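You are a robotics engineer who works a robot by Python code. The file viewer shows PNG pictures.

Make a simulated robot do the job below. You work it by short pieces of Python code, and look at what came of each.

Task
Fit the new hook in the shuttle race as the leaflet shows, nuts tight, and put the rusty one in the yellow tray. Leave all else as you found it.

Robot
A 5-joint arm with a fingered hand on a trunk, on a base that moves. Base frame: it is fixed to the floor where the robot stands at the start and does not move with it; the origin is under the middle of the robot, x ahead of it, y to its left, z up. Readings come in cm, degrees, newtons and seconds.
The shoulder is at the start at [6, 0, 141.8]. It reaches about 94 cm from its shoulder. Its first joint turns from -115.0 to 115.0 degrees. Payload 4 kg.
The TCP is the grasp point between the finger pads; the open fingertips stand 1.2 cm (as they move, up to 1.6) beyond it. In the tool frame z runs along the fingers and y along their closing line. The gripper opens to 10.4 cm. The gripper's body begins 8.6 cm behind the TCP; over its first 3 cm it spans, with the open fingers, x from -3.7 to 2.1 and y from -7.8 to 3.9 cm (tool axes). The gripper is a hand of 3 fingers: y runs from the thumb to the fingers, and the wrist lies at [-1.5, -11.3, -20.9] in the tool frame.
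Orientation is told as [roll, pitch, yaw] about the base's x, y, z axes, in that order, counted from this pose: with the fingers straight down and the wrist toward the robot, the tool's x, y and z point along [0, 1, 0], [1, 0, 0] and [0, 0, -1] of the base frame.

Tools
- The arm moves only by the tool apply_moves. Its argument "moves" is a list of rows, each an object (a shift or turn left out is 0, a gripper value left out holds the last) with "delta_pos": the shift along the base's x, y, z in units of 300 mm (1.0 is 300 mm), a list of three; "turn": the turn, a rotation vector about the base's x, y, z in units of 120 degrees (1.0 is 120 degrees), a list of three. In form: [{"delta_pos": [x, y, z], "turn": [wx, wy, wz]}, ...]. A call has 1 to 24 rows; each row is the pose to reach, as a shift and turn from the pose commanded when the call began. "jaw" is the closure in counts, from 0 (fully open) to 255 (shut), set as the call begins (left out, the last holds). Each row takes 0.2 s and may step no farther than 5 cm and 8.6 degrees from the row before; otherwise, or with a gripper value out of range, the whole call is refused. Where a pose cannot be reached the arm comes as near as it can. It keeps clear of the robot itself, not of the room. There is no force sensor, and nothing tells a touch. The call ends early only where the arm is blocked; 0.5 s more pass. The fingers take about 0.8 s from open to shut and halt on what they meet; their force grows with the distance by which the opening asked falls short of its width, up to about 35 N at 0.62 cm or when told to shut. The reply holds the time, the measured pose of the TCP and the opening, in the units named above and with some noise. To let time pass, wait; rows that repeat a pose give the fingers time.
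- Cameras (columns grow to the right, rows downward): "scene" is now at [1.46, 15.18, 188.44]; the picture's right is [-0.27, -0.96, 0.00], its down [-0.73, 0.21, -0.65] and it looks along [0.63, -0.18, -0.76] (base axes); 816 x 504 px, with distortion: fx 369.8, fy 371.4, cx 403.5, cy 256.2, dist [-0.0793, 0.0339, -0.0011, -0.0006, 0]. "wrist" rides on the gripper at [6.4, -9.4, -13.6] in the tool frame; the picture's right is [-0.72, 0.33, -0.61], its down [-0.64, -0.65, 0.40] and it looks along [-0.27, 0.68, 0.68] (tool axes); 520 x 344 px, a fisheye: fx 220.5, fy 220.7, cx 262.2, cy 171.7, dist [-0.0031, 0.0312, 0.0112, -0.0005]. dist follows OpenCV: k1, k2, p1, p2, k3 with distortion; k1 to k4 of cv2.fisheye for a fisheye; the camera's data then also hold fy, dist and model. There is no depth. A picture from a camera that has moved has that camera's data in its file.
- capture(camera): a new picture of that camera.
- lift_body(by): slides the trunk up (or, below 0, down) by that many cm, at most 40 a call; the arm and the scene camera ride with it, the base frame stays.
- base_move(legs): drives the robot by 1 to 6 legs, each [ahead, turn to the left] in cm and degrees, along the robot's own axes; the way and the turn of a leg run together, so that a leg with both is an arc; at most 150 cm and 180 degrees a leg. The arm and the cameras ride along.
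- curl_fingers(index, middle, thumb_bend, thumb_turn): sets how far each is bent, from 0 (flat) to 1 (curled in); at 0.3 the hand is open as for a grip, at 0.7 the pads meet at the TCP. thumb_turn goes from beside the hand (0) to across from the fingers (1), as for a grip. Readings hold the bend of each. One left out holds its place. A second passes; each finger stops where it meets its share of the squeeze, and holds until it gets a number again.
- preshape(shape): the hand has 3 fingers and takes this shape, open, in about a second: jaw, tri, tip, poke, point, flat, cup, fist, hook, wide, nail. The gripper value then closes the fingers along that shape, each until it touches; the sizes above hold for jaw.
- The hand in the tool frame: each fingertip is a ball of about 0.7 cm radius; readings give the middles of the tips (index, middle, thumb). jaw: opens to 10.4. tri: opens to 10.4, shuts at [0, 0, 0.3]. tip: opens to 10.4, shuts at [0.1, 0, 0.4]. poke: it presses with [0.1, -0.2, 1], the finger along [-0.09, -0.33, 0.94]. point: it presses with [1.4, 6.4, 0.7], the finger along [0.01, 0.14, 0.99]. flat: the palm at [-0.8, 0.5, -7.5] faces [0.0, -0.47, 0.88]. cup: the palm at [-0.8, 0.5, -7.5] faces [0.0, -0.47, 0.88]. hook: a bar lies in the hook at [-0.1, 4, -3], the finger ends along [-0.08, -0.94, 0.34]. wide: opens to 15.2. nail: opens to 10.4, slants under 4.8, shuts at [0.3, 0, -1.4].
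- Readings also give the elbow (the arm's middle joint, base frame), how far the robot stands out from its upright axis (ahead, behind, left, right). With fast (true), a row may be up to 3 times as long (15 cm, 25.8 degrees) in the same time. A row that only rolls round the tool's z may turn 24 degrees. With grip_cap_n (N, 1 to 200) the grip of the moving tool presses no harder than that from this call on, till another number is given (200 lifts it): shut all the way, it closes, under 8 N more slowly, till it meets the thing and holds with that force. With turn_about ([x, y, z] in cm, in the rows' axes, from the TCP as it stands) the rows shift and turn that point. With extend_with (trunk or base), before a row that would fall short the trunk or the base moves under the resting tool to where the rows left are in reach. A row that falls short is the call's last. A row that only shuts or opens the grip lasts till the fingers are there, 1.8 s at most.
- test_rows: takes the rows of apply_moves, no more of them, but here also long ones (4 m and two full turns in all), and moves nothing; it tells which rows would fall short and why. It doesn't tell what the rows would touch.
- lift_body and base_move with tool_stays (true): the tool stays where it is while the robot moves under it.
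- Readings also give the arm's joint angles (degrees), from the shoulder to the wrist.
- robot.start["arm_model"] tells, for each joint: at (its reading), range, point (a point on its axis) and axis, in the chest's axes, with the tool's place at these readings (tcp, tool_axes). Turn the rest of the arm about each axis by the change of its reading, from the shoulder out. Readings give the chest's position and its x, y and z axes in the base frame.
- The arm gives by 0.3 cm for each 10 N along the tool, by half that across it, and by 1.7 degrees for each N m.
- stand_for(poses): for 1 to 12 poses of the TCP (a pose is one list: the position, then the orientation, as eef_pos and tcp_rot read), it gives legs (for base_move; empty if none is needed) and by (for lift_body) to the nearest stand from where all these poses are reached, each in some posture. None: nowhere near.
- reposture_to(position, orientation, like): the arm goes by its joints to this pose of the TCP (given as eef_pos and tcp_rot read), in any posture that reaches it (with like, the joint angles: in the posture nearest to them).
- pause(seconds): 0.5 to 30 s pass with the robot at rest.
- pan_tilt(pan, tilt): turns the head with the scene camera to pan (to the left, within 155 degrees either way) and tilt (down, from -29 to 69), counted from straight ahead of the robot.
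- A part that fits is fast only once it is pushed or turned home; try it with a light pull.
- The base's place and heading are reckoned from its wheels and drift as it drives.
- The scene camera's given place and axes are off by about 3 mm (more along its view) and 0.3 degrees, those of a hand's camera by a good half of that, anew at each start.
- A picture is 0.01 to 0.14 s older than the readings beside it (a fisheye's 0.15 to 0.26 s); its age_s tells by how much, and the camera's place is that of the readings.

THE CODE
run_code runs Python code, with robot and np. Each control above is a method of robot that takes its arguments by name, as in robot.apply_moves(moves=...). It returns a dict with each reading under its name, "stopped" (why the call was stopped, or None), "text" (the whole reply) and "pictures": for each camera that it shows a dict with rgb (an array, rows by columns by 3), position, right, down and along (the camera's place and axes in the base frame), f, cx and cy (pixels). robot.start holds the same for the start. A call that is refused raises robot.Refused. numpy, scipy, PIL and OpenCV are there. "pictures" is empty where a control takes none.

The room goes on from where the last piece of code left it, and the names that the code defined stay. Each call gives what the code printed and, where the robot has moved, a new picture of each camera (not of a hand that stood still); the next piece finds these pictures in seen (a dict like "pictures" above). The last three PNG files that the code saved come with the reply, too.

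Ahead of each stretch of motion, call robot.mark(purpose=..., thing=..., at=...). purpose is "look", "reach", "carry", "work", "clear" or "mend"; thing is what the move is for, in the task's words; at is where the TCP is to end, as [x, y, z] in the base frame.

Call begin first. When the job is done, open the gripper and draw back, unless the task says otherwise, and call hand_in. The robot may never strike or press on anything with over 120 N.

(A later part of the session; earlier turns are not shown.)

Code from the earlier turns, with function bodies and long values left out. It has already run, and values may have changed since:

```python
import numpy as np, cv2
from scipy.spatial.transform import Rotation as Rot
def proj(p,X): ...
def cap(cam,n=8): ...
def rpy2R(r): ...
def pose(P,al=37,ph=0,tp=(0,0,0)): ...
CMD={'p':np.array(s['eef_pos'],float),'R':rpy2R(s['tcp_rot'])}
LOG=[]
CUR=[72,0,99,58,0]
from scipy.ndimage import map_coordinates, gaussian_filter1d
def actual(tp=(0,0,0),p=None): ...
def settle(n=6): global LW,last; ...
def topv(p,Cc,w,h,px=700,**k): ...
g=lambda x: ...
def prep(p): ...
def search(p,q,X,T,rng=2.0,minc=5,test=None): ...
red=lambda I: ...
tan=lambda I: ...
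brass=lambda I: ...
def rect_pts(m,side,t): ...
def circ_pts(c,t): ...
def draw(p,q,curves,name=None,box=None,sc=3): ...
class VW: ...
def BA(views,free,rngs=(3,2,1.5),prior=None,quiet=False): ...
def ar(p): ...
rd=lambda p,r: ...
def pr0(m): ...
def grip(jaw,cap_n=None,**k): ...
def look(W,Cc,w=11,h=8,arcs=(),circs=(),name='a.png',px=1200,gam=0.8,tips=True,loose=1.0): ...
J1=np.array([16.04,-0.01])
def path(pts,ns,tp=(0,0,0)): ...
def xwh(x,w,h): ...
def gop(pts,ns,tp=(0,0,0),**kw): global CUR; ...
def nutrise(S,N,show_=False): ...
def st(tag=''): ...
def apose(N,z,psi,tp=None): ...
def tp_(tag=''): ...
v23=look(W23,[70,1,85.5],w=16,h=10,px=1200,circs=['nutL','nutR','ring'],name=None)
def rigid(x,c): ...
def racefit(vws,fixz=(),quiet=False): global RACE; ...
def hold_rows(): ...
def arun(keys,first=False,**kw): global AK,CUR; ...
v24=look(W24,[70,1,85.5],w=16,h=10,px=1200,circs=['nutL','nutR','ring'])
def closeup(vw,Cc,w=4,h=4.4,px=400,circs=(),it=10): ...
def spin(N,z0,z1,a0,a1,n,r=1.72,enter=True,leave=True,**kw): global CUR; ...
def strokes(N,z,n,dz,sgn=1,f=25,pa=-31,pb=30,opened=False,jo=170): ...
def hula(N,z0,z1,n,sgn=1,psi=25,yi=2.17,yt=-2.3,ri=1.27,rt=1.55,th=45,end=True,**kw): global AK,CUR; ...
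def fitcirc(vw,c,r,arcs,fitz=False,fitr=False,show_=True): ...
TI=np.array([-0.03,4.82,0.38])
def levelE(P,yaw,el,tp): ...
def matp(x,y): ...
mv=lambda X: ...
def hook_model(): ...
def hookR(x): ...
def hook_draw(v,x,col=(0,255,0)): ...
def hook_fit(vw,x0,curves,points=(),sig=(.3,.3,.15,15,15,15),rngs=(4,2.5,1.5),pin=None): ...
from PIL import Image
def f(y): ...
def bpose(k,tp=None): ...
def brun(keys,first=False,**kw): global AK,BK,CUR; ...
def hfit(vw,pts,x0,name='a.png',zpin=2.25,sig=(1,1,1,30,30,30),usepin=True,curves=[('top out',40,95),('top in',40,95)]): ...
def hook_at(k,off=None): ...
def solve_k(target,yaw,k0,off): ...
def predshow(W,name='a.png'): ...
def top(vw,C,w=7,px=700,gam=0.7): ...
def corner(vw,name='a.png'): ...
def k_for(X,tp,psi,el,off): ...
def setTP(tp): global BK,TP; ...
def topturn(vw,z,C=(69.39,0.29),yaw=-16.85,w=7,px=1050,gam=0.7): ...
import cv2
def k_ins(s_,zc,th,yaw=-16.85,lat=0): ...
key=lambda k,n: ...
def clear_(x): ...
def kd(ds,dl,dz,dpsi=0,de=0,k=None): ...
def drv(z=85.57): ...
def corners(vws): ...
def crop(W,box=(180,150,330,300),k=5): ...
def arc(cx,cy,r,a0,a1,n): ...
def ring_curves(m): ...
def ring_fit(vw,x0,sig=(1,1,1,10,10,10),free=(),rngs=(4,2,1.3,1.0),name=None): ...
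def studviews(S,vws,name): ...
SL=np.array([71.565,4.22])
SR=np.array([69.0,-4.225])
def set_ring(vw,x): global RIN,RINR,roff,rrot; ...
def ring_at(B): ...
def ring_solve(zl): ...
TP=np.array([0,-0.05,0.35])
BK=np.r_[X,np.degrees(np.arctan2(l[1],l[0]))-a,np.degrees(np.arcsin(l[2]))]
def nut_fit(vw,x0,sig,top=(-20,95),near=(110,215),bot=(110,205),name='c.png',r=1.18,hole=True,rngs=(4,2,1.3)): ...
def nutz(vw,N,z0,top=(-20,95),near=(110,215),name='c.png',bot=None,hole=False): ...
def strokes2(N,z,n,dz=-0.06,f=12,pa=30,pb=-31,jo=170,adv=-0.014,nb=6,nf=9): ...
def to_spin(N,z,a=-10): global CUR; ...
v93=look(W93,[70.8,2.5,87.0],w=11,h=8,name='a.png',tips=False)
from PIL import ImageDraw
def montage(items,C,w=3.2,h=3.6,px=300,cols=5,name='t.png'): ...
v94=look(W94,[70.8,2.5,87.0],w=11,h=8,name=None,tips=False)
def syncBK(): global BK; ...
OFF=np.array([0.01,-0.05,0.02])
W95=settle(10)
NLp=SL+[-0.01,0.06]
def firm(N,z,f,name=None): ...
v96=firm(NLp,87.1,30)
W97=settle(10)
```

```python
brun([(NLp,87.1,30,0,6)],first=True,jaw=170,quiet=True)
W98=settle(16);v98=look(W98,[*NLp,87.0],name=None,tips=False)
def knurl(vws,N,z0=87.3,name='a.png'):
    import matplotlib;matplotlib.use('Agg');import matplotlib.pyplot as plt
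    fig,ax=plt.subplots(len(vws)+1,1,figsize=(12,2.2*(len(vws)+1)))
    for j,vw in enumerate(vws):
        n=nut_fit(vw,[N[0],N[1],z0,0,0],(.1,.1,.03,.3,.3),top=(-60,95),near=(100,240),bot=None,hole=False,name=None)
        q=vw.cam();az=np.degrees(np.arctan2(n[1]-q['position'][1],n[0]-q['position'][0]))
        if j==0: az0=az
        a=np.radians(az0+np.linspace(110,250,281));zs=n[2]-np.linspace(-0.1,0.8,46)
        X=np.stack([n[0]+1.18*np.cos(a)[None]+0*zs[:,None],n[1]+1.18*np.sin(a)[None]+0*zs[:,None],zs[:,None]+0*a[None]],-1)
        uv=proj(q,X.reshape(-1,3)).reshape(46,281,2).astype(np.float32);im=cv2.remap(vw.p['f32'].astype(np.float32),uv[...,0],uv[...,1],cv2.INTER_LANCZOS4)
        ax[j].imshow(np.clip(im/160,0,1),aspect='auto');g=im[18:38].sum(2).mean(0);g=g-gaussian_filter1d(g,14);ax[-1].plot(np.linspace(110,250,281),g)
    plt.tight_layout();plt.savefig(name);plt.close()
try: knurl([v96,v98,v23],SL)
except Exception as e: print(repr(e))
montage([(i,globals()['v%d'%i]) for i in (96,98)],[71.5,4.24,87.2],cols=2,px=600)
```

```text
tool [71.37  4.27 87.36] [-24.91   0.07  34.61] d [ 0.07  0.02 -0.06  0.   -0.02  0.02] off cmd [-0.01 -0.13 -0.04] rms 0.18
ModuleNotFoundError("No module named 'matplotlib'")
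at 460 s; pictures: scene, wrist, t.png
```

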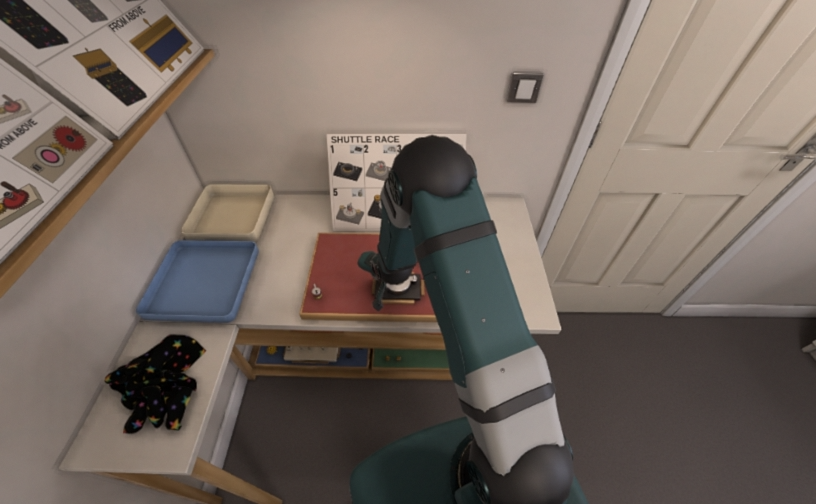

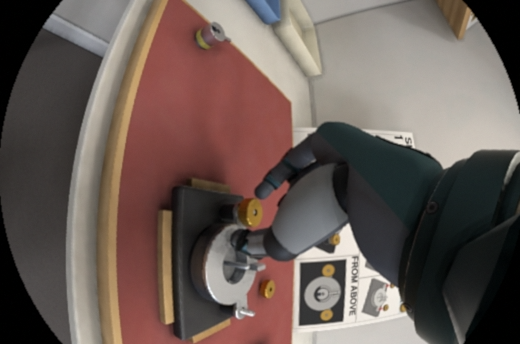

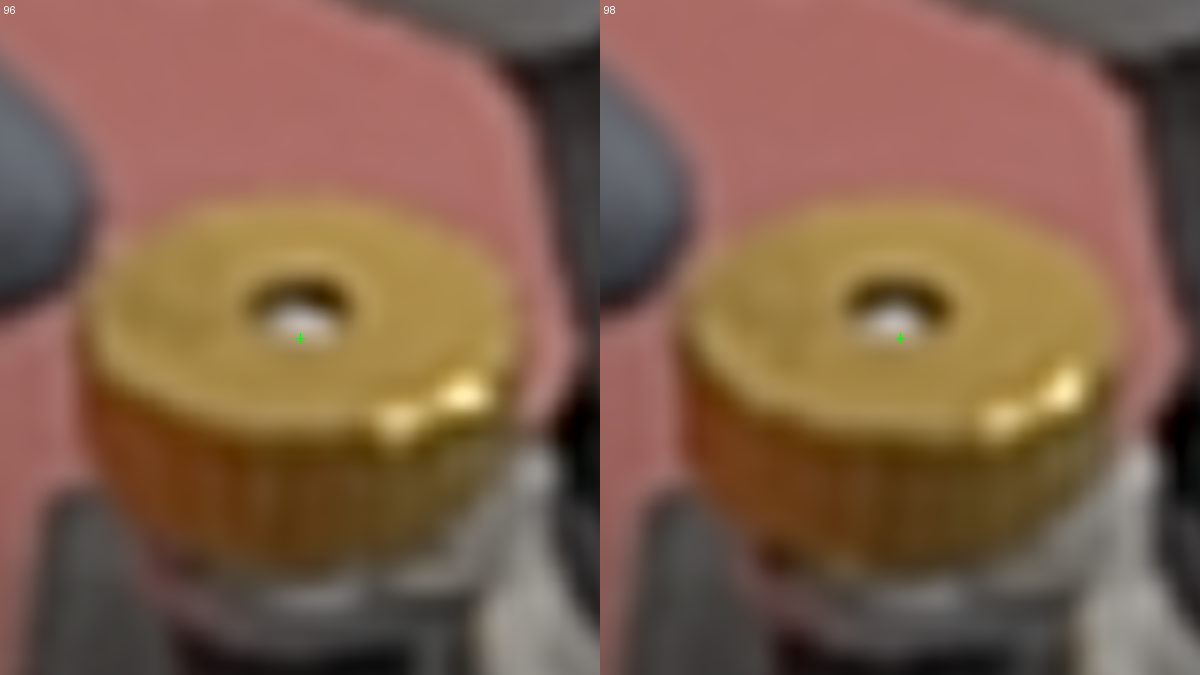

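```python
def knurl(vws,N,z0=87.3,name='a.png'):
    rows=[];G=[]
    for j,vw in enumerate(vws):
        n=nut_fit(vw,[N[0],N[1],z0,0,0],(.1,.1,.03,.3,.3),top=(-60,95),near=(100,240),bot=None,hole=False,name=None)
        q=vw.cam();az=np.degrees(np.arctan2(n[1]-q['position'][1],n[0]-q['position'][0]))
        if j==0: az0=az
        A=np.linspace(110,250,1121);a=np.radians(az0+A);zs=n[2]-np.linspace(-0.15,0.85,160)
        X=np.stack([n[0]+1.18*np.cos(a)[None]+0*zs[:,None],n[1]+1.18*np.sin(a)[None]+0*zs[:,None],zs[:,None]+0*a[None]],-1)
        uv=proj(q,X.reshape(-1,3)).reshape(160,1121,2).astype(np.float32);im=cv2.remap(vw.p['f32'].astype(np.float32),uv[...,0],uv[...,1],cv2.INTER_LANCZOS4)
        g=im[65:130].sum(2).mean(0);g=g-gaussian_filter1d(g,56);G.append(g);rows.append(np.clip(im/170*255,0,255).astype(np.uint8))
        m=(A>135)&(A<215);sp=[(k,np.sum(g[m]*np.hanning(m.sum())*np.exp(1j*k*np.radians(A[m])))) for k in (16,18,20,24,28,30,32,36,40)]
        print('   ',[(k,int(abs(c)/100),int(np.degrees(np.angle(c)))) for k,c in sp])
    pl=Image.new('RGB',(1121,240),'white');d=ImageDraw.Draw(pl)
    for g,c in zip(G,['red','blue','green','black']): d.line([(i,120-5*v) for i,v in enumerate(g)],fill=c)
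    Image.fromarray(np.vstack(rows+[np.array(pl)])).save(name)
knurl([v96,v98,v23,v24],SL)
```

```text
nut [71.607, 4.207, 87.306, 1.375, 0.217] +- [0.04, 0.02, 0.03, 0.73, 0.34] bottom [71.6   4.24 86.04] pinch pt in tool [-0.07  0.16  0.32]
    [(16, 1, 160), (18, 2, 171), (20, 3, 168), (24, 3, 130), (28, 4, 79), (30, 4, 62), (32, 3, 51), (36, 1, 33), (40, 0, -53)]
nut [71.6, 4.141, 87.282, 0.582, 0.145] +- [0.05, 0.02, 0.03, 0.67, 0.3] bottom [71.6   4.15 86.01] pinch pt in tool [-0.09  0.11  0.35]
    [(16, 2, 97), (18, 3, 84), (20, 4, 73), (24, 3, 41), (28, 3, -3), (30, 2, -17), (32, 2, -25), (36, 0, -17), (40, 0, 80)]
nut [71.522, 3.987, 87.293, 0.368, -0.022] +- [0.04, 0.01, 0.03, 0.49, 0.26] bottom [71.52  4.   86.02] pinch pt in tool [-0.17  0.02  0.42]
    [(16, 1, -98), (18, 3, -93), (20, 5, -100), (24, 3, -137), (28, 3, 111), (30, 3, 90), (32, 3, 79), (36, 1, 67), (40, 0, 90)]
nut [71.537, 3.98, 87.302, 0.507, -0.14] +- [0.04, 0.02, 0.03, 0.61, 0.3] bottom [71.54  3.99 86.03] pinch pt in tool [-0.11  0.11  0.4 ]
    [(16, 1, 1), (18, 2, -39), (20, 3, -65), (24, 3, -116), (28, 3, -170), (30, 3, 174), (32, 2, 167), (36, 0, 169), (40, 0, -52)]
at 460 s; pictures: a.png
```

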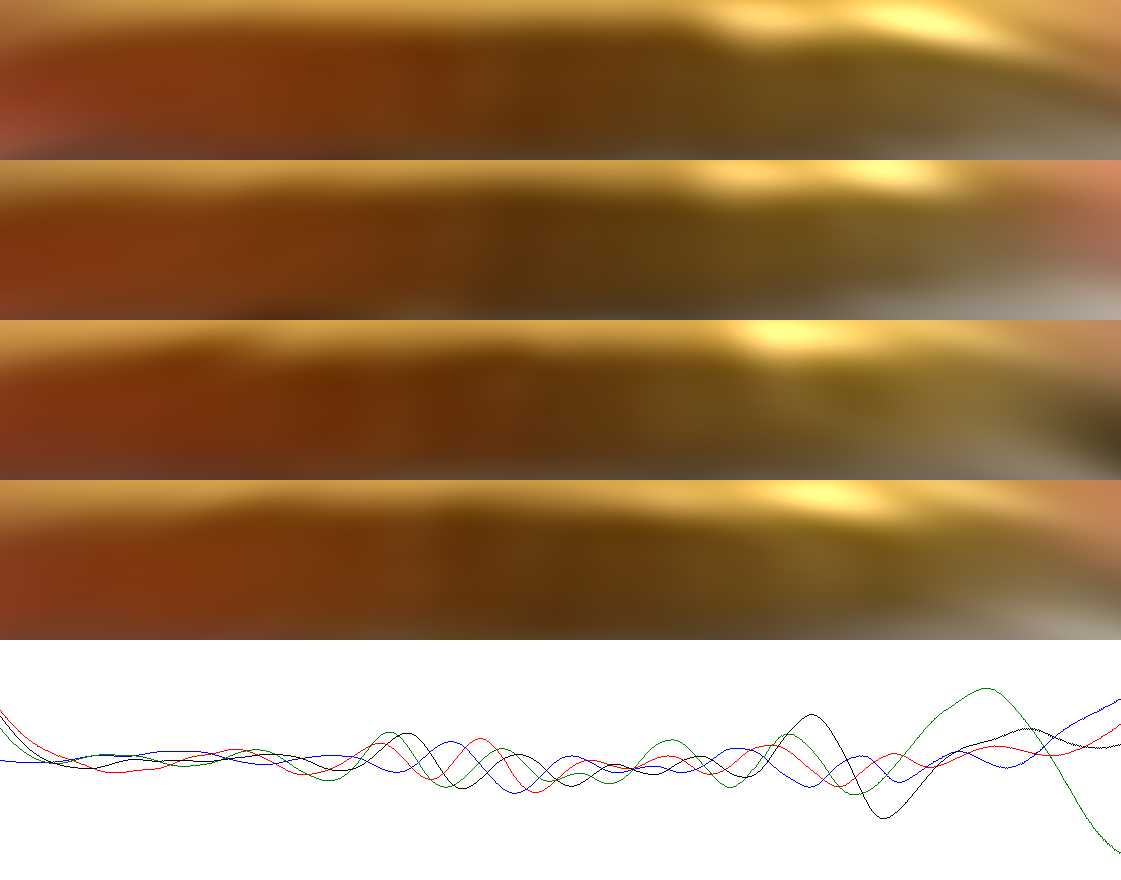

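```python
def tipm(vw,N,z0=87.3):
    import io,contextlib
    with contextlib.redirect_stdout(io.StringIO()): n=nut_fit(vw,[N[0],N[1],z0,0,0],(.1,.1,.03,.3,.3),top=(-60,95),near=(100,240),bot=None,hole=False,name=None)
    q=vw.cam();g=np.linspace(-0.75,0.75,61);A,B=np.meshgrid(g,g);X=np.stack([n[0]+A,n[1]+B,n[2]+0*A],-1)
    uv=proj(q,X.reshape(-1,3)).reshape(61,61,2).astype(np.float32);im=cv2.remap(vw.p['f32'].astype(np.float32),uv[...,0],uv[...,1],cv2.INTER_CUBIC)/255
    im=np.clip(im,0,1)**2.2;r=np.hypot(A,B);ref=im[(r>0.62)&(r<0.75)].mean(0)
    return ((im[r<0.55]-ref).mean(0)/ref[0]).round(4)
for i in (23,24,28,96,98): print(i,tipm(globals()['v%d'%i],SL))
for i in (25,26,29,93,94): print(i,tipm(globals()['v%d'%i],SL))
print([(round(e[0]['time'],1)) for e in LOG if not isinstance(e,dict) and 78<e[0]['time']<170])
```

```text
23 [-0.21 -0.1   0.02]
24 [-0.23 -0.12  0.  ]
28 [-0.26 -0.14 -0.02]
96 [-0.2  -0.09  0.02]
98 [-0.2  -0.09  0.02]
25 [-0.19 -0.08  0.04]
26 [-0.2  -0.09  0.02]
29 [-0.27 -0.15 -0.02]
93 [-0.21 -0.11  0.  ]
94 [-0.16 -0.07  0.04]
[78.1, 79.4, 82.6, 84.5, 86.9, 90.7, 93.4, 97.5, 100.2, 103.9, 105.2, 107.2, 108.7, 114.3, 116.2, 121.1, 122.5, 125.4, 129.2, 132.3, 135.8, 138.7, 142.4, 145.0, 149.1, 151.7, 155.8, 158.5, 162.4, 163.7, 165.6, 166.9]
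at 460 s; pictures: none, as the robot has not moved
```

```python
for i in (23,24,28,96,98,25,26,94,20,21,95,97): print(i,[round(float(a),4) for a in tipm(globals()['v%d'%i],SL)])
```

```text
23 [-0.2083, -0.0955, 0.0198]
24 [-0.2309, -0.1159, 0.0017]
28 [-0.2595, -0.1446, -0.0163]
96 [-0.1974, -0.0897, 0.0241]
98 [-0.204, -0.094, 0.0202]
25 [-0.1897, -0.0769, 0.0372]
26 [-0.2043, -0.0884, 0.0218]
94 [-0.1624, -0.068, 0.0374]
20 [-0.1299, -0.0367, 0.0633]
21 [0.0138, 0.0503, 0.0851]
95 [-0.1222, -0.0312, 0.0579]
97 [-0.1267, -0.0377, 0.051]
at 460 s; pictures: none, as the robot has not moved
```

```python
robot.mark(purpose="work",thing="left nut",at=[71.4,4.15,87.4])
grip(255,35,quiet=True);tp_('shut')
brun([(NLp,87.08,-1.5,0,6)],quiet=True);tp_('end')
brun([(NLp,87.1,30,0,4)],first=True,jaw=170,quiet=True)
W99=settle(16);v99=look(W99,[*NLp,87.0],name=None,tips=False)
print(tipm(v99,SL)*100)
knurl([v96,v98,v99],SL)
montage([(i,globals()['v%d'%i]) for i in (96,98,99)],[71.5,4.24,87.2],cols=3,px=500)
```

```text
shut open 2.05 [[0.1, 1.54, 0.28], [-0.08, -1.62, 0.33]] pos err [ 0.   -0.21 -0.08] rot err [-0.13 -0.09  0.03]
end open 1.67 [[0.09, 1.57, 0.29], [-0.55, -1.44, 0.2]] pos err [-0.07 -0.19 -0.1 ] rot err [-0.35 -0.12  0.33]
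tool [71.33  4.29 87.36] [-24.74   0.13  34.5 ] d [-0.01  0.07 -0.06  0.01 -0.02  0.04] off cmd [-0.05 -0.1  -0.04] rms 0.16
[-20.36  -8.47   3.27]
nut [71.607, 4.207, 87.306, 1.375, 0.217] +- [0.04, 0.02, 0.03, 0.73, 0.34] bottom [71.6   4.24 86.04] pinch pt in tool [-0.07  0.16  0.32]
    [(16, 1, 160), (18, 2, 171), (20, 3, 168), (24, 3, 130), (28, 4, 79), (30, 4, 62), (32, 3, 51), (36, 1, 33), (40, 0, -53)]
nut [71.6, 4.141, 87.282, 0.582, 0.145] +- [0.05, 0.02, 0.03, 0.67, 0.3] bottom [71.6   4.15 86.01] pinch pt in tool [-0.09  0.11  0.35]
    [(16, 2, 97), (18, 3, 84), (20, 4, 73), (24, 3, 41), (28, 3, -3), (30, 2, -17), (32, 2, -25), (36, 0, -17), (40, 0, 80)]
nut [71.57, 4.172, 87.295, 0.728, 0.018] +- [0.04, 0.02, 0.03, 0.65, 0.26] bottom [71.57  4.19 86.03] pinch pt in tool [-0.1   0.13  0.34]
    [(16, 2, 6), (18, 2, 5), (20, 2, -4), (24, 2, -44), (28, 1, -108), (30, 1, -142), (32, 1, -166), (36, 0, -175), (40, 0, -56)]
at 466 s; pictures: scene, wrist, a.png, t.png
```

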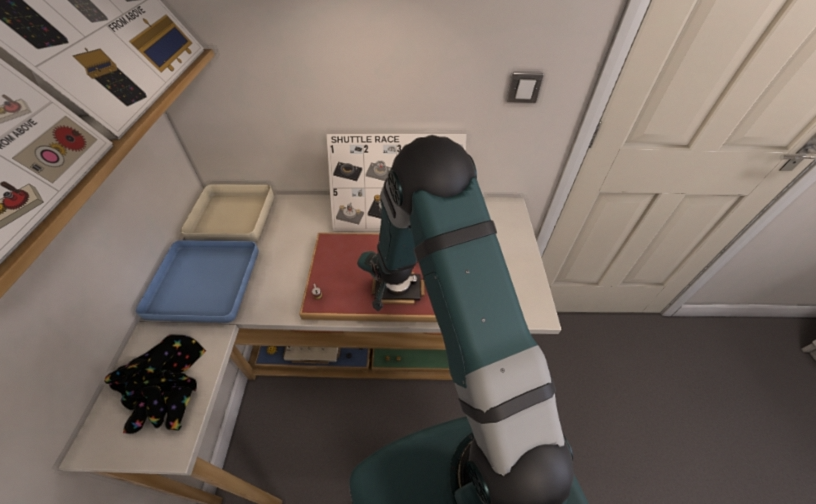

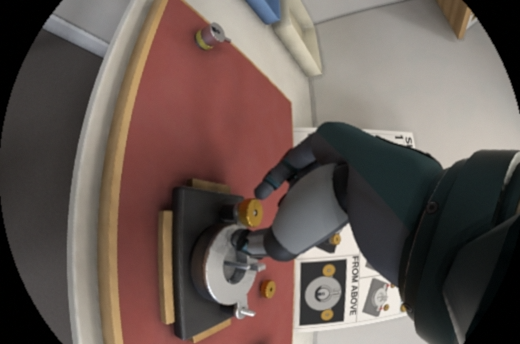

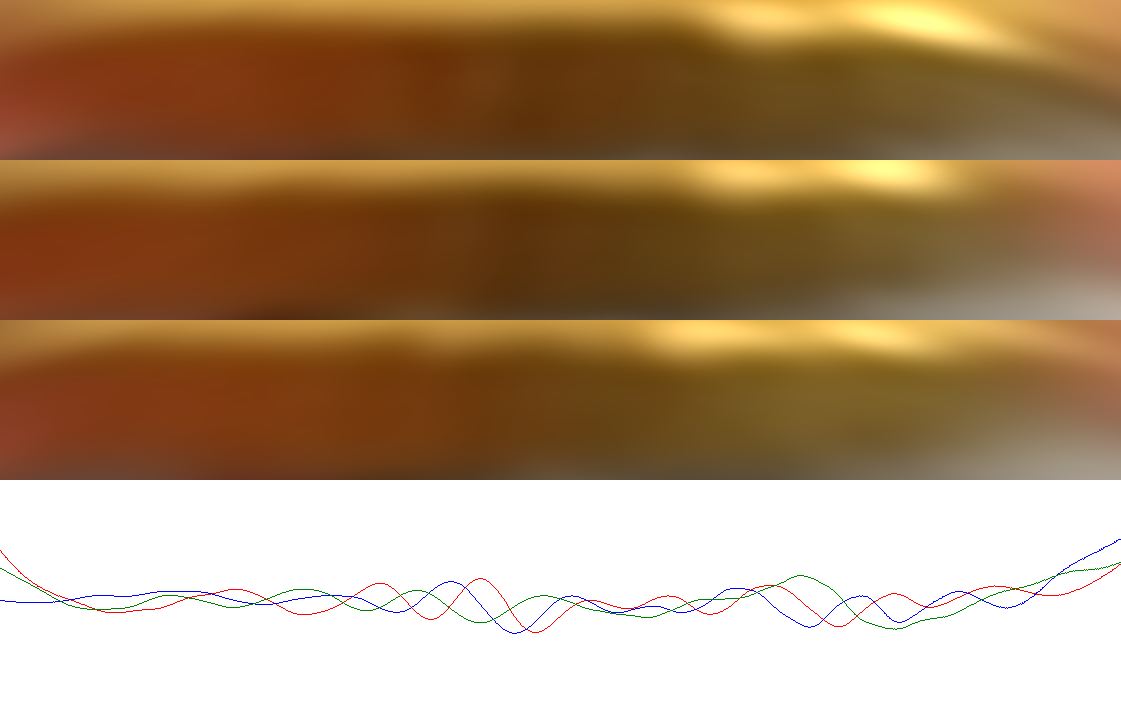

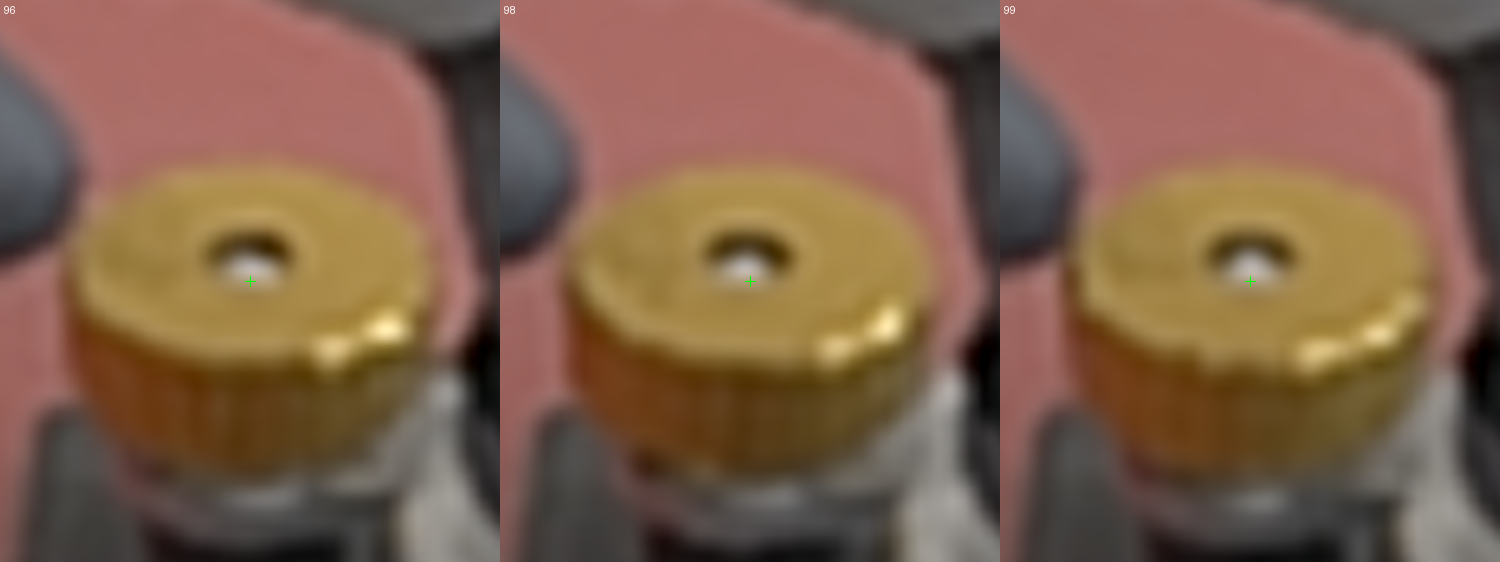

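```python
NR0=np.array([77.27,-7.6]);setTP([0,-0.05,0.35]);OFF=np.array([0.01,-0.03,0.02])
robot.mark(purpose="reach",thing="right nut",at=[77.27,-7.6,84.1])
brun([(NLp+[0.1,-0.1],89.0,29,0,2),((75.0,-3.5),89.3,27,0,3),(NR0,86.3,25,0,3),(NR0,83.73,25,0,3)],jaw=160)
grip(255,9);tp_('shut')
robot.mark(purpose="carry",thing="right nut",at=[69.0,-4.2,89.0])
brun([(NR0+[-0.05,0],84.0,25,0,1),(NR0+[-0.7,0.2],87.0,25,0,3),((72.5,-5.4),89.5,25,1.5,3),(SR+[-0.15,-0.12],89.3,25,3,3),(SR+[-0.15,-0.12],88.6,25,3,2)])
W100=settle(12);tp_()
v100=look(W100,[69.0,-4.22,87.6],w=7,h=6,name='a.png',gam=0.8,tips=False)
P100,R100=v100.tool();Q=P100+R100@np.array([0.07,0.19,0.32]);print(Q)
n100=nut_fit(v100,[Q[0],Q[1],Q[2]+0.2,0,0],(1,1,.02,10,10))
Image.fromarray(studviews(SR,[v93,v94,v96,v99,v100],'')).save('t.png')
```

```text
check [ 0. -0.  0.]
t 468.1 stopped None pos [77.23, -7.63, 84.07] rot [-20.0, 0.0, 17.9] open 4.03 tips [[-0.01, 2.5, 0.4], [-0.92, -0.43, -4.73], [0.0, -2.63, 0.21]] bend [0.55, 0.93, 0.53, 1.0] q [6.6, 57.6, 0.0, 97.7, 0.0, -16.7, -31.3]
  cmd [77.27 -7.44 84.04] [-19.98  -0.    17.96] err [-0.04 -0.19  0.03] [-0.02 -0.01 -0.06]
  by camera [77.22 -7.58 84.07] err [-0.05 -0.14  0.03] [-0.04 -0.11  0.02]
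t 469.2 stopped None pos [77.27, -7.52, 84.06] rot [-20.0, 0.0, 18.0] open 1.63 tips [[-0.05, 1.73, 0.47], [-0.95, -0.34, -4.77], [-0.09, -1.9, 0.38]] bend [0.61, 0.93, 0.63, 1.0] q [6.6, 57.5, 0.0, 97.7, 0.0, -16.6, -31.3]
  cmd [77.27 -7.44 84.04] [-19.98  -0.    17.96] err [-0.   -0.08  0.02] [-0.02 -0.01  0.04]
  by camera [77.19 -7.63 84.03] err [-0.08 -0.18 -0.01] [-0.12 -0.04  0.  ]
shut open 1.63 [[-0.05, 1.73, 0.47], [-0.09, -1.9, 0.38]] pos err [-0.   -0.08  0.02] rot err [-0.02 -0.01  0.04]
t 472.1 stopped None pos [68.77, -4.3, 88.91] rot [-22.1, -2.8, 21.3] open 1.96 tips [[0.02, 1.66, 0.38], [-0.84, -0.34, -5.52], [0.06, -1.84, 0.25]] bend [0.62, 0.98, 0.62, 1.0] q [4.0, 44.0, 0.0, 121.0, 0.0, -29.7, -32.2]
  cmd [68.82 -4.18 88.91] [-22.18  -2.78  21.47] err [-0.05 -0.12  0.  ] [ 0.08  0.01 -0.17]
  by camera [68.81 -4.36 88.84] err [-0.01 -0.18 -0.07] [ 0.02  0.1  -0.14]
 open 1.96 [[0.02, 1.66, 0.38], [0.06, -1.84, 0.25]] pos err [-0.04 -0.12 -0.02] rot err [ 0.04  0.1  -0.17]
tool [68.85 -4.26 88.92] [-22.09  -2.71  21.29] d [ 0.06  0.07  0.06  0.02 -0.02 -0.02] off cmd [ 0.03 -0.08  0.01] rms 0.16
[69.07 -4.24 88.6 ]
nut [69.072, -4.311, 88.797, -2.724, -0.828] +- [0.03, 0.02, 0.02, 1.01, 0.53] bottom [69.09 -4.37 87.53] pinch pt in tool [-0.    0.17  0.36]
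at 473 s; pictures: scene, wrist, a.png, c.png, t.png
```

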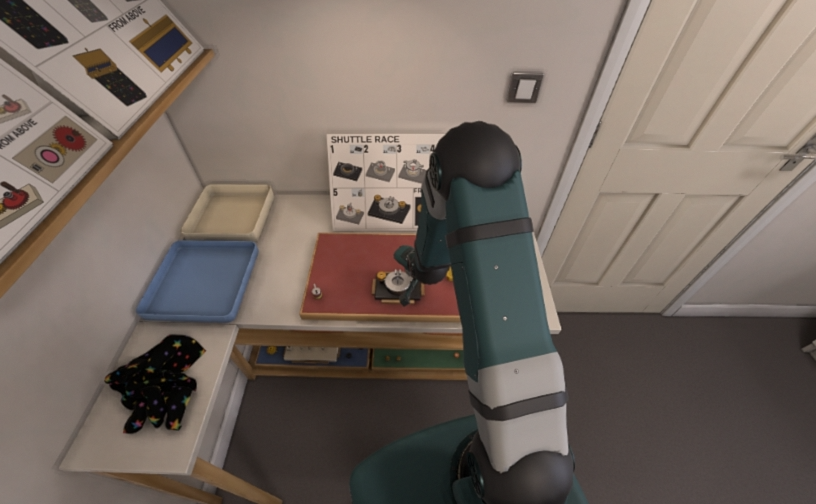

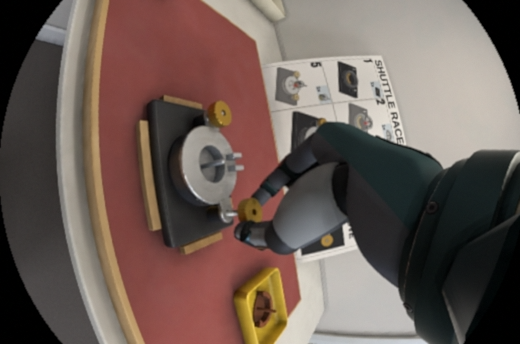

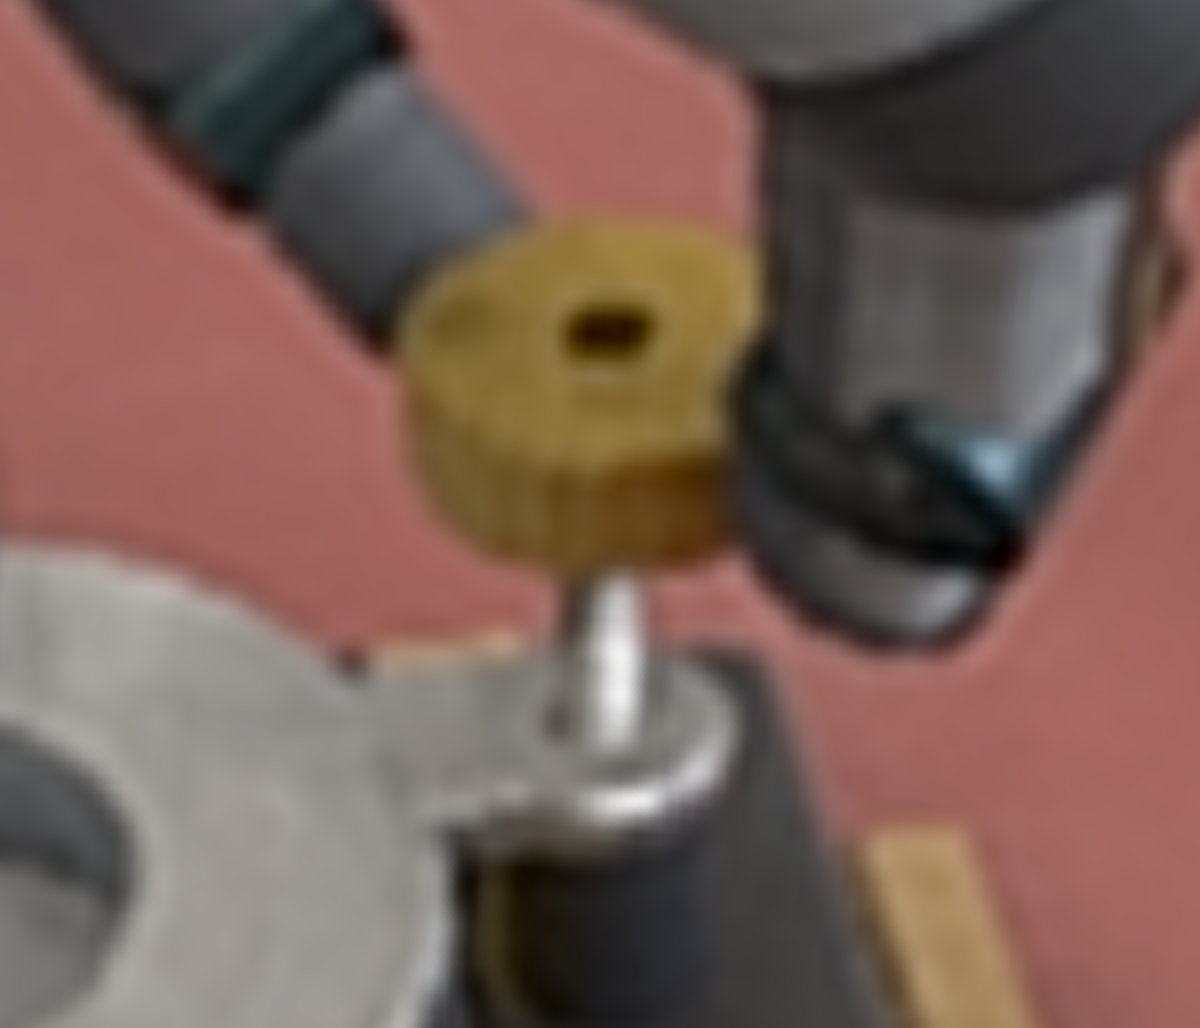

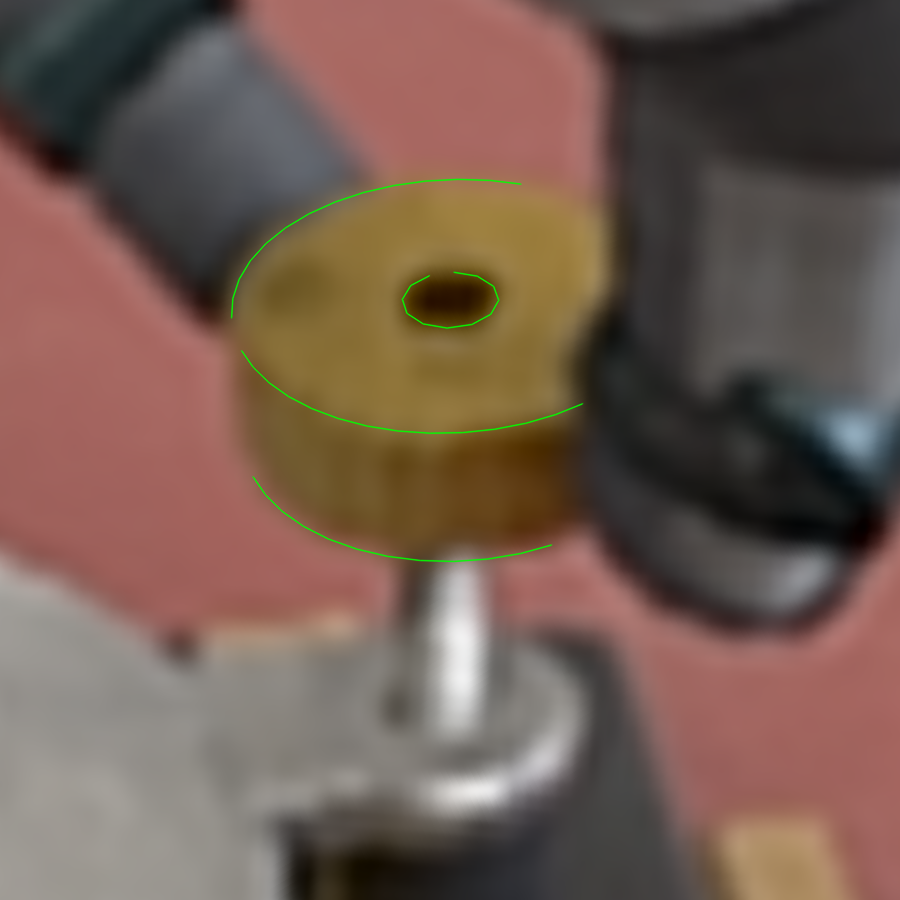

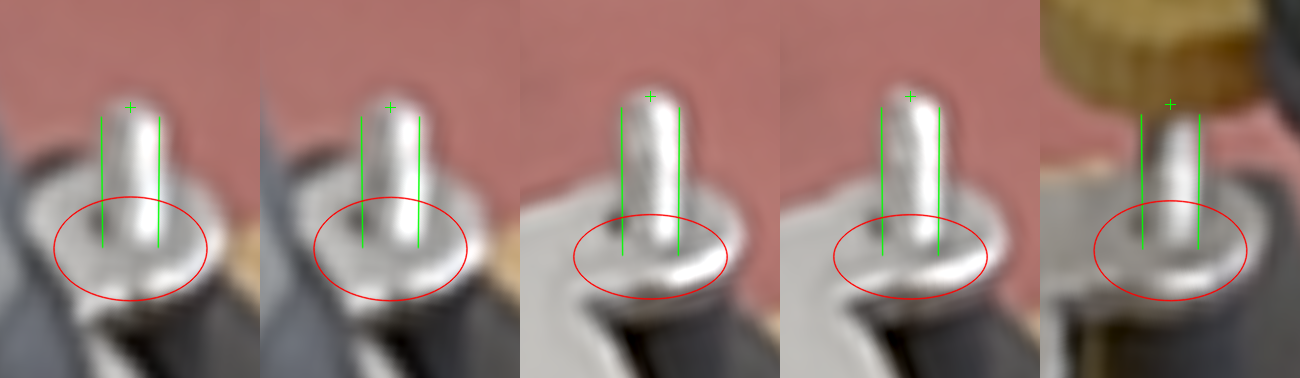

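```python
OFF=P100-CMD['p'];setTP([0.02,0.17,0.35]);print(BK)
NS=BK[:2]+[-0.04,0.025]
robot.mark(purpose="carry",thing="right nut",at=[68.8,-4.2,87.7])
brun([(NS,88.45,25,3,1),(NS,87.95,25,3,3)])
W101=settle(8);tp_()
v101=look(W101,[69.0,-4.22,87.3],w=7,h=6,name='a.png',gam=0.8,tips=False)
P,R=v101.tool();Q=P+R@TP;print(Q)
n101=nut_fit(v101,[Q[0],Q[1],Q[2]+0.2,0,0],(1,1,.03,10,10),name=None)
```

```text
check [0. 0. 0.]
[69.07 -4.3  88.6  24.88  3.  ]
t 473.6 stopped None pos [68.73, -4.2, 88.19] rot [-22.1, -2.8, 21.3] open 1.95 tips [[0.02, 1.66, 0.38], [-0.84, -0.34, -5.52], [0.06, -1.84, 0.25]] bend [0.62, 0.98, 0.62, 1.0] q [3.9, 45.1, 0.0, 120.7, 0.0, -30.6, -32.2]
  cmd [68.78 -4.15 88.26] [-22.3   -2.78  21.62] err [-0.05 -0.05 -0.07] [ 0.19  0.05 -0.31]
  by camera [68.79 -4.24 88.14] err [ 0.01 -0.08 -0.12] [ 0.14  0.17 -0.17]
 open 1.95 [[0.02, 1.66, 0.38], [0.06, -1.84, 0.25]] pos err [-0.05 -0.05 -0.06] rot err [ 0.19  0.05 -0.31]
tool [68.78 -4.2  88.2 ] [-22.1   -2.76  21.37] d [ 0.02  0.02  0.03  0.01 -0.02 -0.  ] off cmd [-0.01 -0.04 -0.06] rms 0.24
[68.99 -4.23 87.88]
nut [69.01, -4.29, 88.079, 0.774, -0.144] +- [0.04, 0.02, 0.03, 0.77, 0.49] bottom [69.01 -4.27 86.81] pinch pt in tool [-0.03  0.17  0.37]
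at 474 s; pictures: scene, wrist, a.png
```

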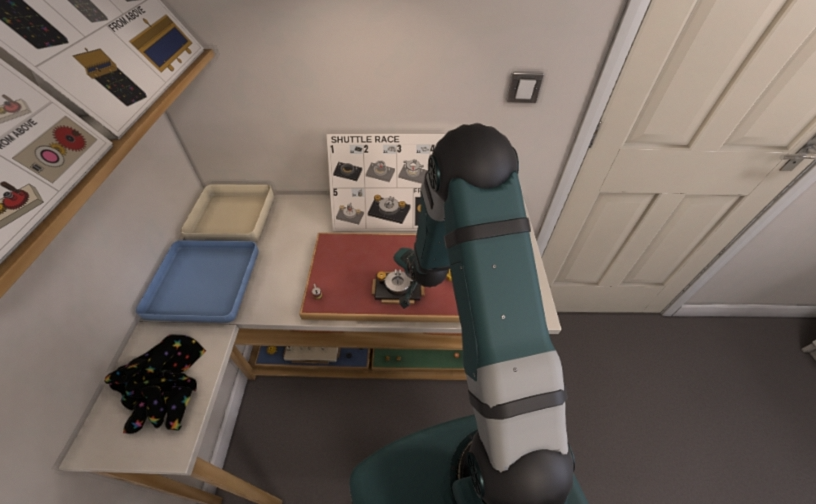

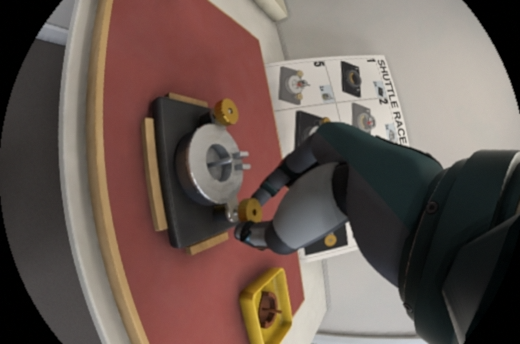

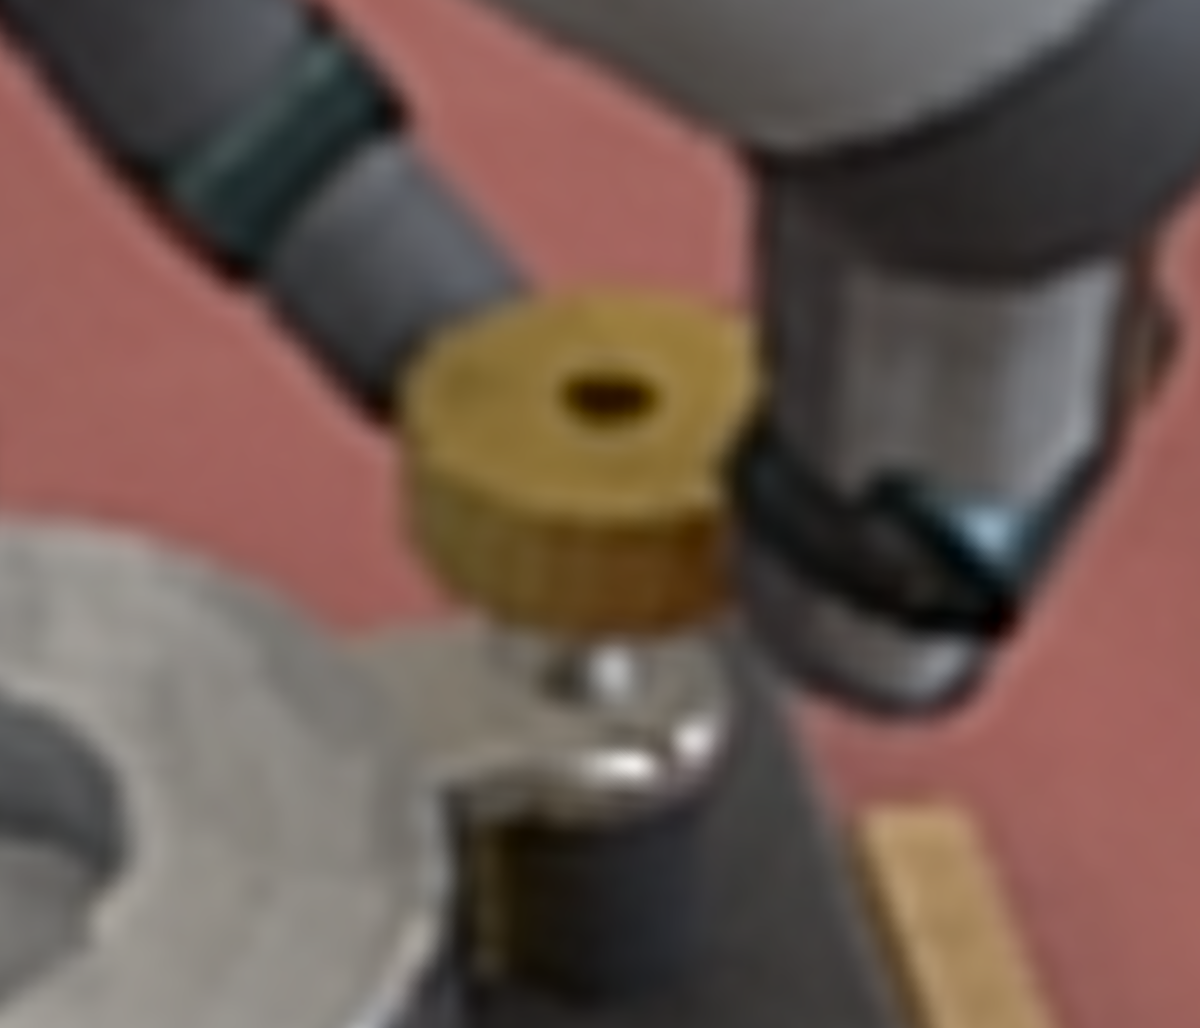

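```python
OFF=np.array([0.01,-0.07,0.0]);syncBK();NRp=np.array([69.0,-4.25])
robot.mark(purpose="work",thing="right nut",at=[68.8,-4.3,87.6])
brun([(NRp,87.34,25,2,3),(NRp,87.29,-30,0,11)],quiet=True);tp_('turned')
setTP([0.0,0.10,0.35]);OFF=np.array([0.01,-0.07,0.02]);syncBK()
z=strokes2(NRp,87.34,2)
W102=settle(6);v102=look(W102,[*NRp,87.0],w=7,h=6,name=None,tips=False);n102=nutz(v102,NRp,87.6,top=(-70,95),near=(100,170),name=None)
brun([(NRp,BK[2]+0.45,BK[3],0,2)],quiet=True);tp_('pull')
W103=settle(6);v103=look(W103,[*NRp,87.0],w=7,h=6,name=None,tips=False);n103=nutz(v103,NRp,87.6,top=(-70,95),near=(100,170))
```

```text
turned open 1.96 [[0.12, 1.57, 0.36], [-0.09, -1.79, 0.28]] pos err [ 0.12 -0.12  0.17] rot err [-0.01  0.01  0.1 ]
check [0. 0. 0.]
0 open 1.62 [[0.0, 1.57, 0.43], [-0.09, -1.81, 0.29]] pos err [-0.16 -0.28  0.06] rot err [-0.08  0.18  0.  ]
1 open 1.75 [[0.05, 1.46, 0.38], [-0.04, -1.89, 0.24]] pos err [-0.14 -0.17  0.08] rot err [ 0.01 -0.37 -0.1 ]
tool [68.9  -4.22 87.62] [ 23.19  -0.27 -35.61] d [ 0.14  0.09  0.04  0.02  0.01 -0.05] off cmd [0.07 0.01 0.05] rms 0.15
nut [69.027, -4.238, 87.518, 3.719, 0.273] +- [0.04, 0.02, 0.06, 1.07, 1.34] bottom [69.02 -4.16 86.25] pinch pt in tool [-0.05  0.1   0.31]
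pull open 1.64 [[0.05, 1.46, 0.38], [-0.04, -1.89, 0.24]] pos err [-0.06 -0.1  -0.41] rot err [-0.1  -0.18  0.  ]
tool [68.92 -4.25 87.81] [ 23.04  -0.26 -35.5 ] d [ 0.12  0.03  0.12  0.04  0.01 -0.03] off cmd [ 0.1  -0.02 -0.21] rms 0.17
nut [69.019, -4.231, 87.529, 3.532, 1.83] +- [0.03, 0.02, 0.06, 1.0, 1.41] bottom [68.98 -4.15 86.26] pinch pt in tool [-0.12  0.05  0.47]
at 491 s; pictures: scene, wrist, c.png
```

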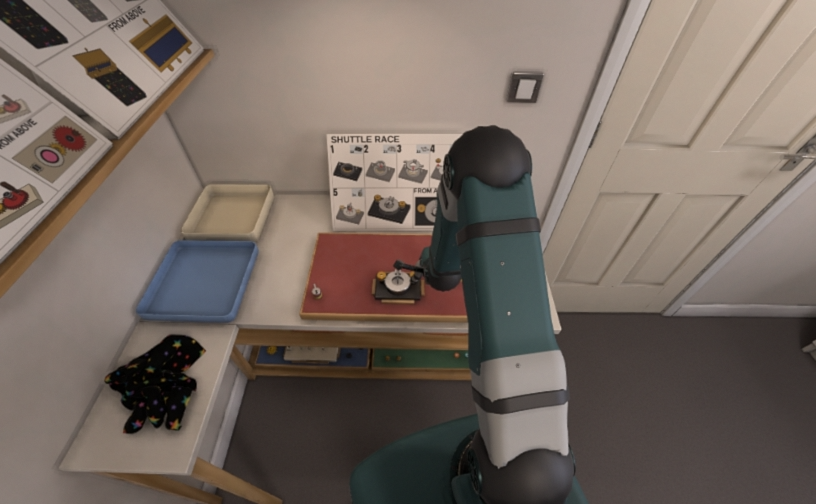

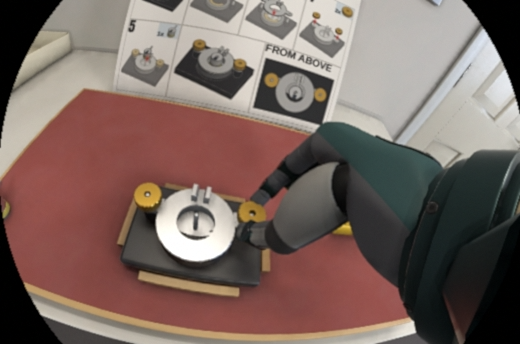

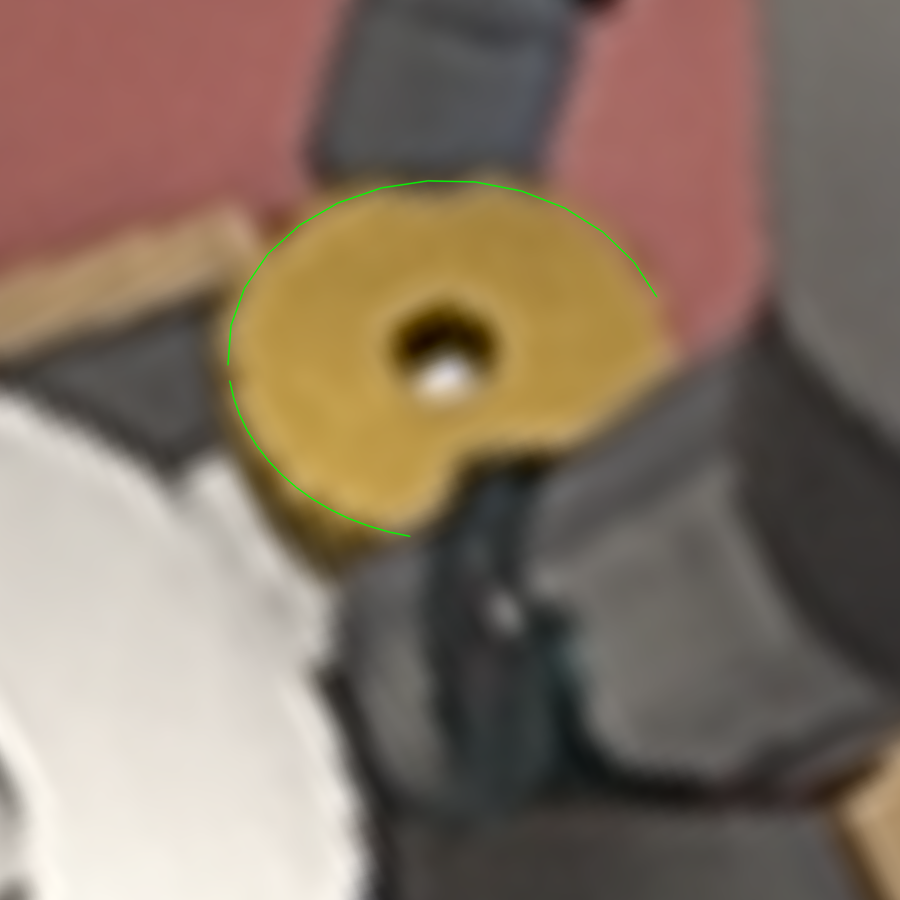

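```python
OFF=np.array([0.02,-0.02,0.03]);NRp=np.array([69.01,-4.24])
robot.mark(purpose="work",thing="right nut",at=[66.5,-4.3,87.5])
X=np.r_[NRp+2.3*np.array([np.cos(np.radians(-10)),np.sin(np.radians(-10))]),87.4]-OFF
CUR[:3]=CMD['p']+CMD['R']@TI
gop([[*X,37,0]],[7],tp=TI,jaw=50,quiet=True)
zs=[87.34,87.29,87.24,87.20,87.16,87.14]
for i in range(5):
    spin(NRp,zs[i],zs[i+1],-10,-370,22,r=1.40,enter=i==0,leave=i==4,quiet=True);tp_()
W104=settle(10);v104=look(W104,[69.5,-2.5,87.0],w=11,h=8,name='a.png',tips=False);n104=nutz(v104,NRp,87.3,top=(-90,95),near=(100,230),name=None)
print([(i,np.linalg.norm(globals()['v%d'%i].cam()['position']-v104.cam()['position']).round(1)) for i in range(36,46)])
montage([(i,globals()['v%d'%i]) for i in (38,39,40,41,42,104)],[69.03,-4.24,87.33],cols=3,px=400)
print(tipm(v104,NRp)*100,tipm(v94,SL)*100)
```

```text
open 8.45 [[0.01, 4.93, 0.35], [-0.02, -4.99, 0.32]] pos err [ 0.06 -0.06  0.  ] rot err [-0.32 -0.17  0.35]
 open 8.31 [[0.01, 4.93, 0.35], [-0.02, -4.99, 0.32]] pos err [-0.04  0.04  0.04] rot err [-0.31 -0.07  0.35]
 open 8.51 [[-0.09, 4.88, 0.45], [-0.02, -4.99, 0.32]] pos err [ 0.17  0.02 -0.03] rot err [-0.23 -0.28  0.25]
 open 8.33 [[0.05, 4.94, 0.42], [-0.02, -4.99, 0.32]] pos err [ 0.19  0.01 -0.04] rot err [-0.31 -0.07  0.25]
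 open 8.45 [[-0.12, 4.73, 0.37], [-0.02, -4.99, 0.32]] pos err [ 0.04 -0.02  0.1 ] rot err [-0.32 -0.17  0.22]
tool [66.57 -4.1  87.51] [-0.21 -0.19 -6.1 ] d [ 0.1   0.01  0.07  0.06 -0.04 -0.07] off cmd [ 0.   -0.02  0.02] rms 0.15
nut [69.027, -4.224, 87.265, 1.885, -0.794] +- [0.03, 0.02, 0.04, 1.02, 0.95] bottom [69.04 -4.18 86.  ] pinch pt in tool [0.14 2.46 0.45]
[(36, np.float64(13.8)), (37, np.float64(13.8)), (38, np.float64(4.2)), (39, np.float64(1.5)), (40, np.float64(1.5)), (41, np.float64(0.3)), (42, np.float64(0.3)), (43, np.float64(0.5)), (44, np.float64(2.6)), (45, np.float64(2.2))]
[-17.24  -5.27   6.14] [-16.24  -6.8    3.74]
at 517 s; pictures: scene, wrist, a.png, t.png
```

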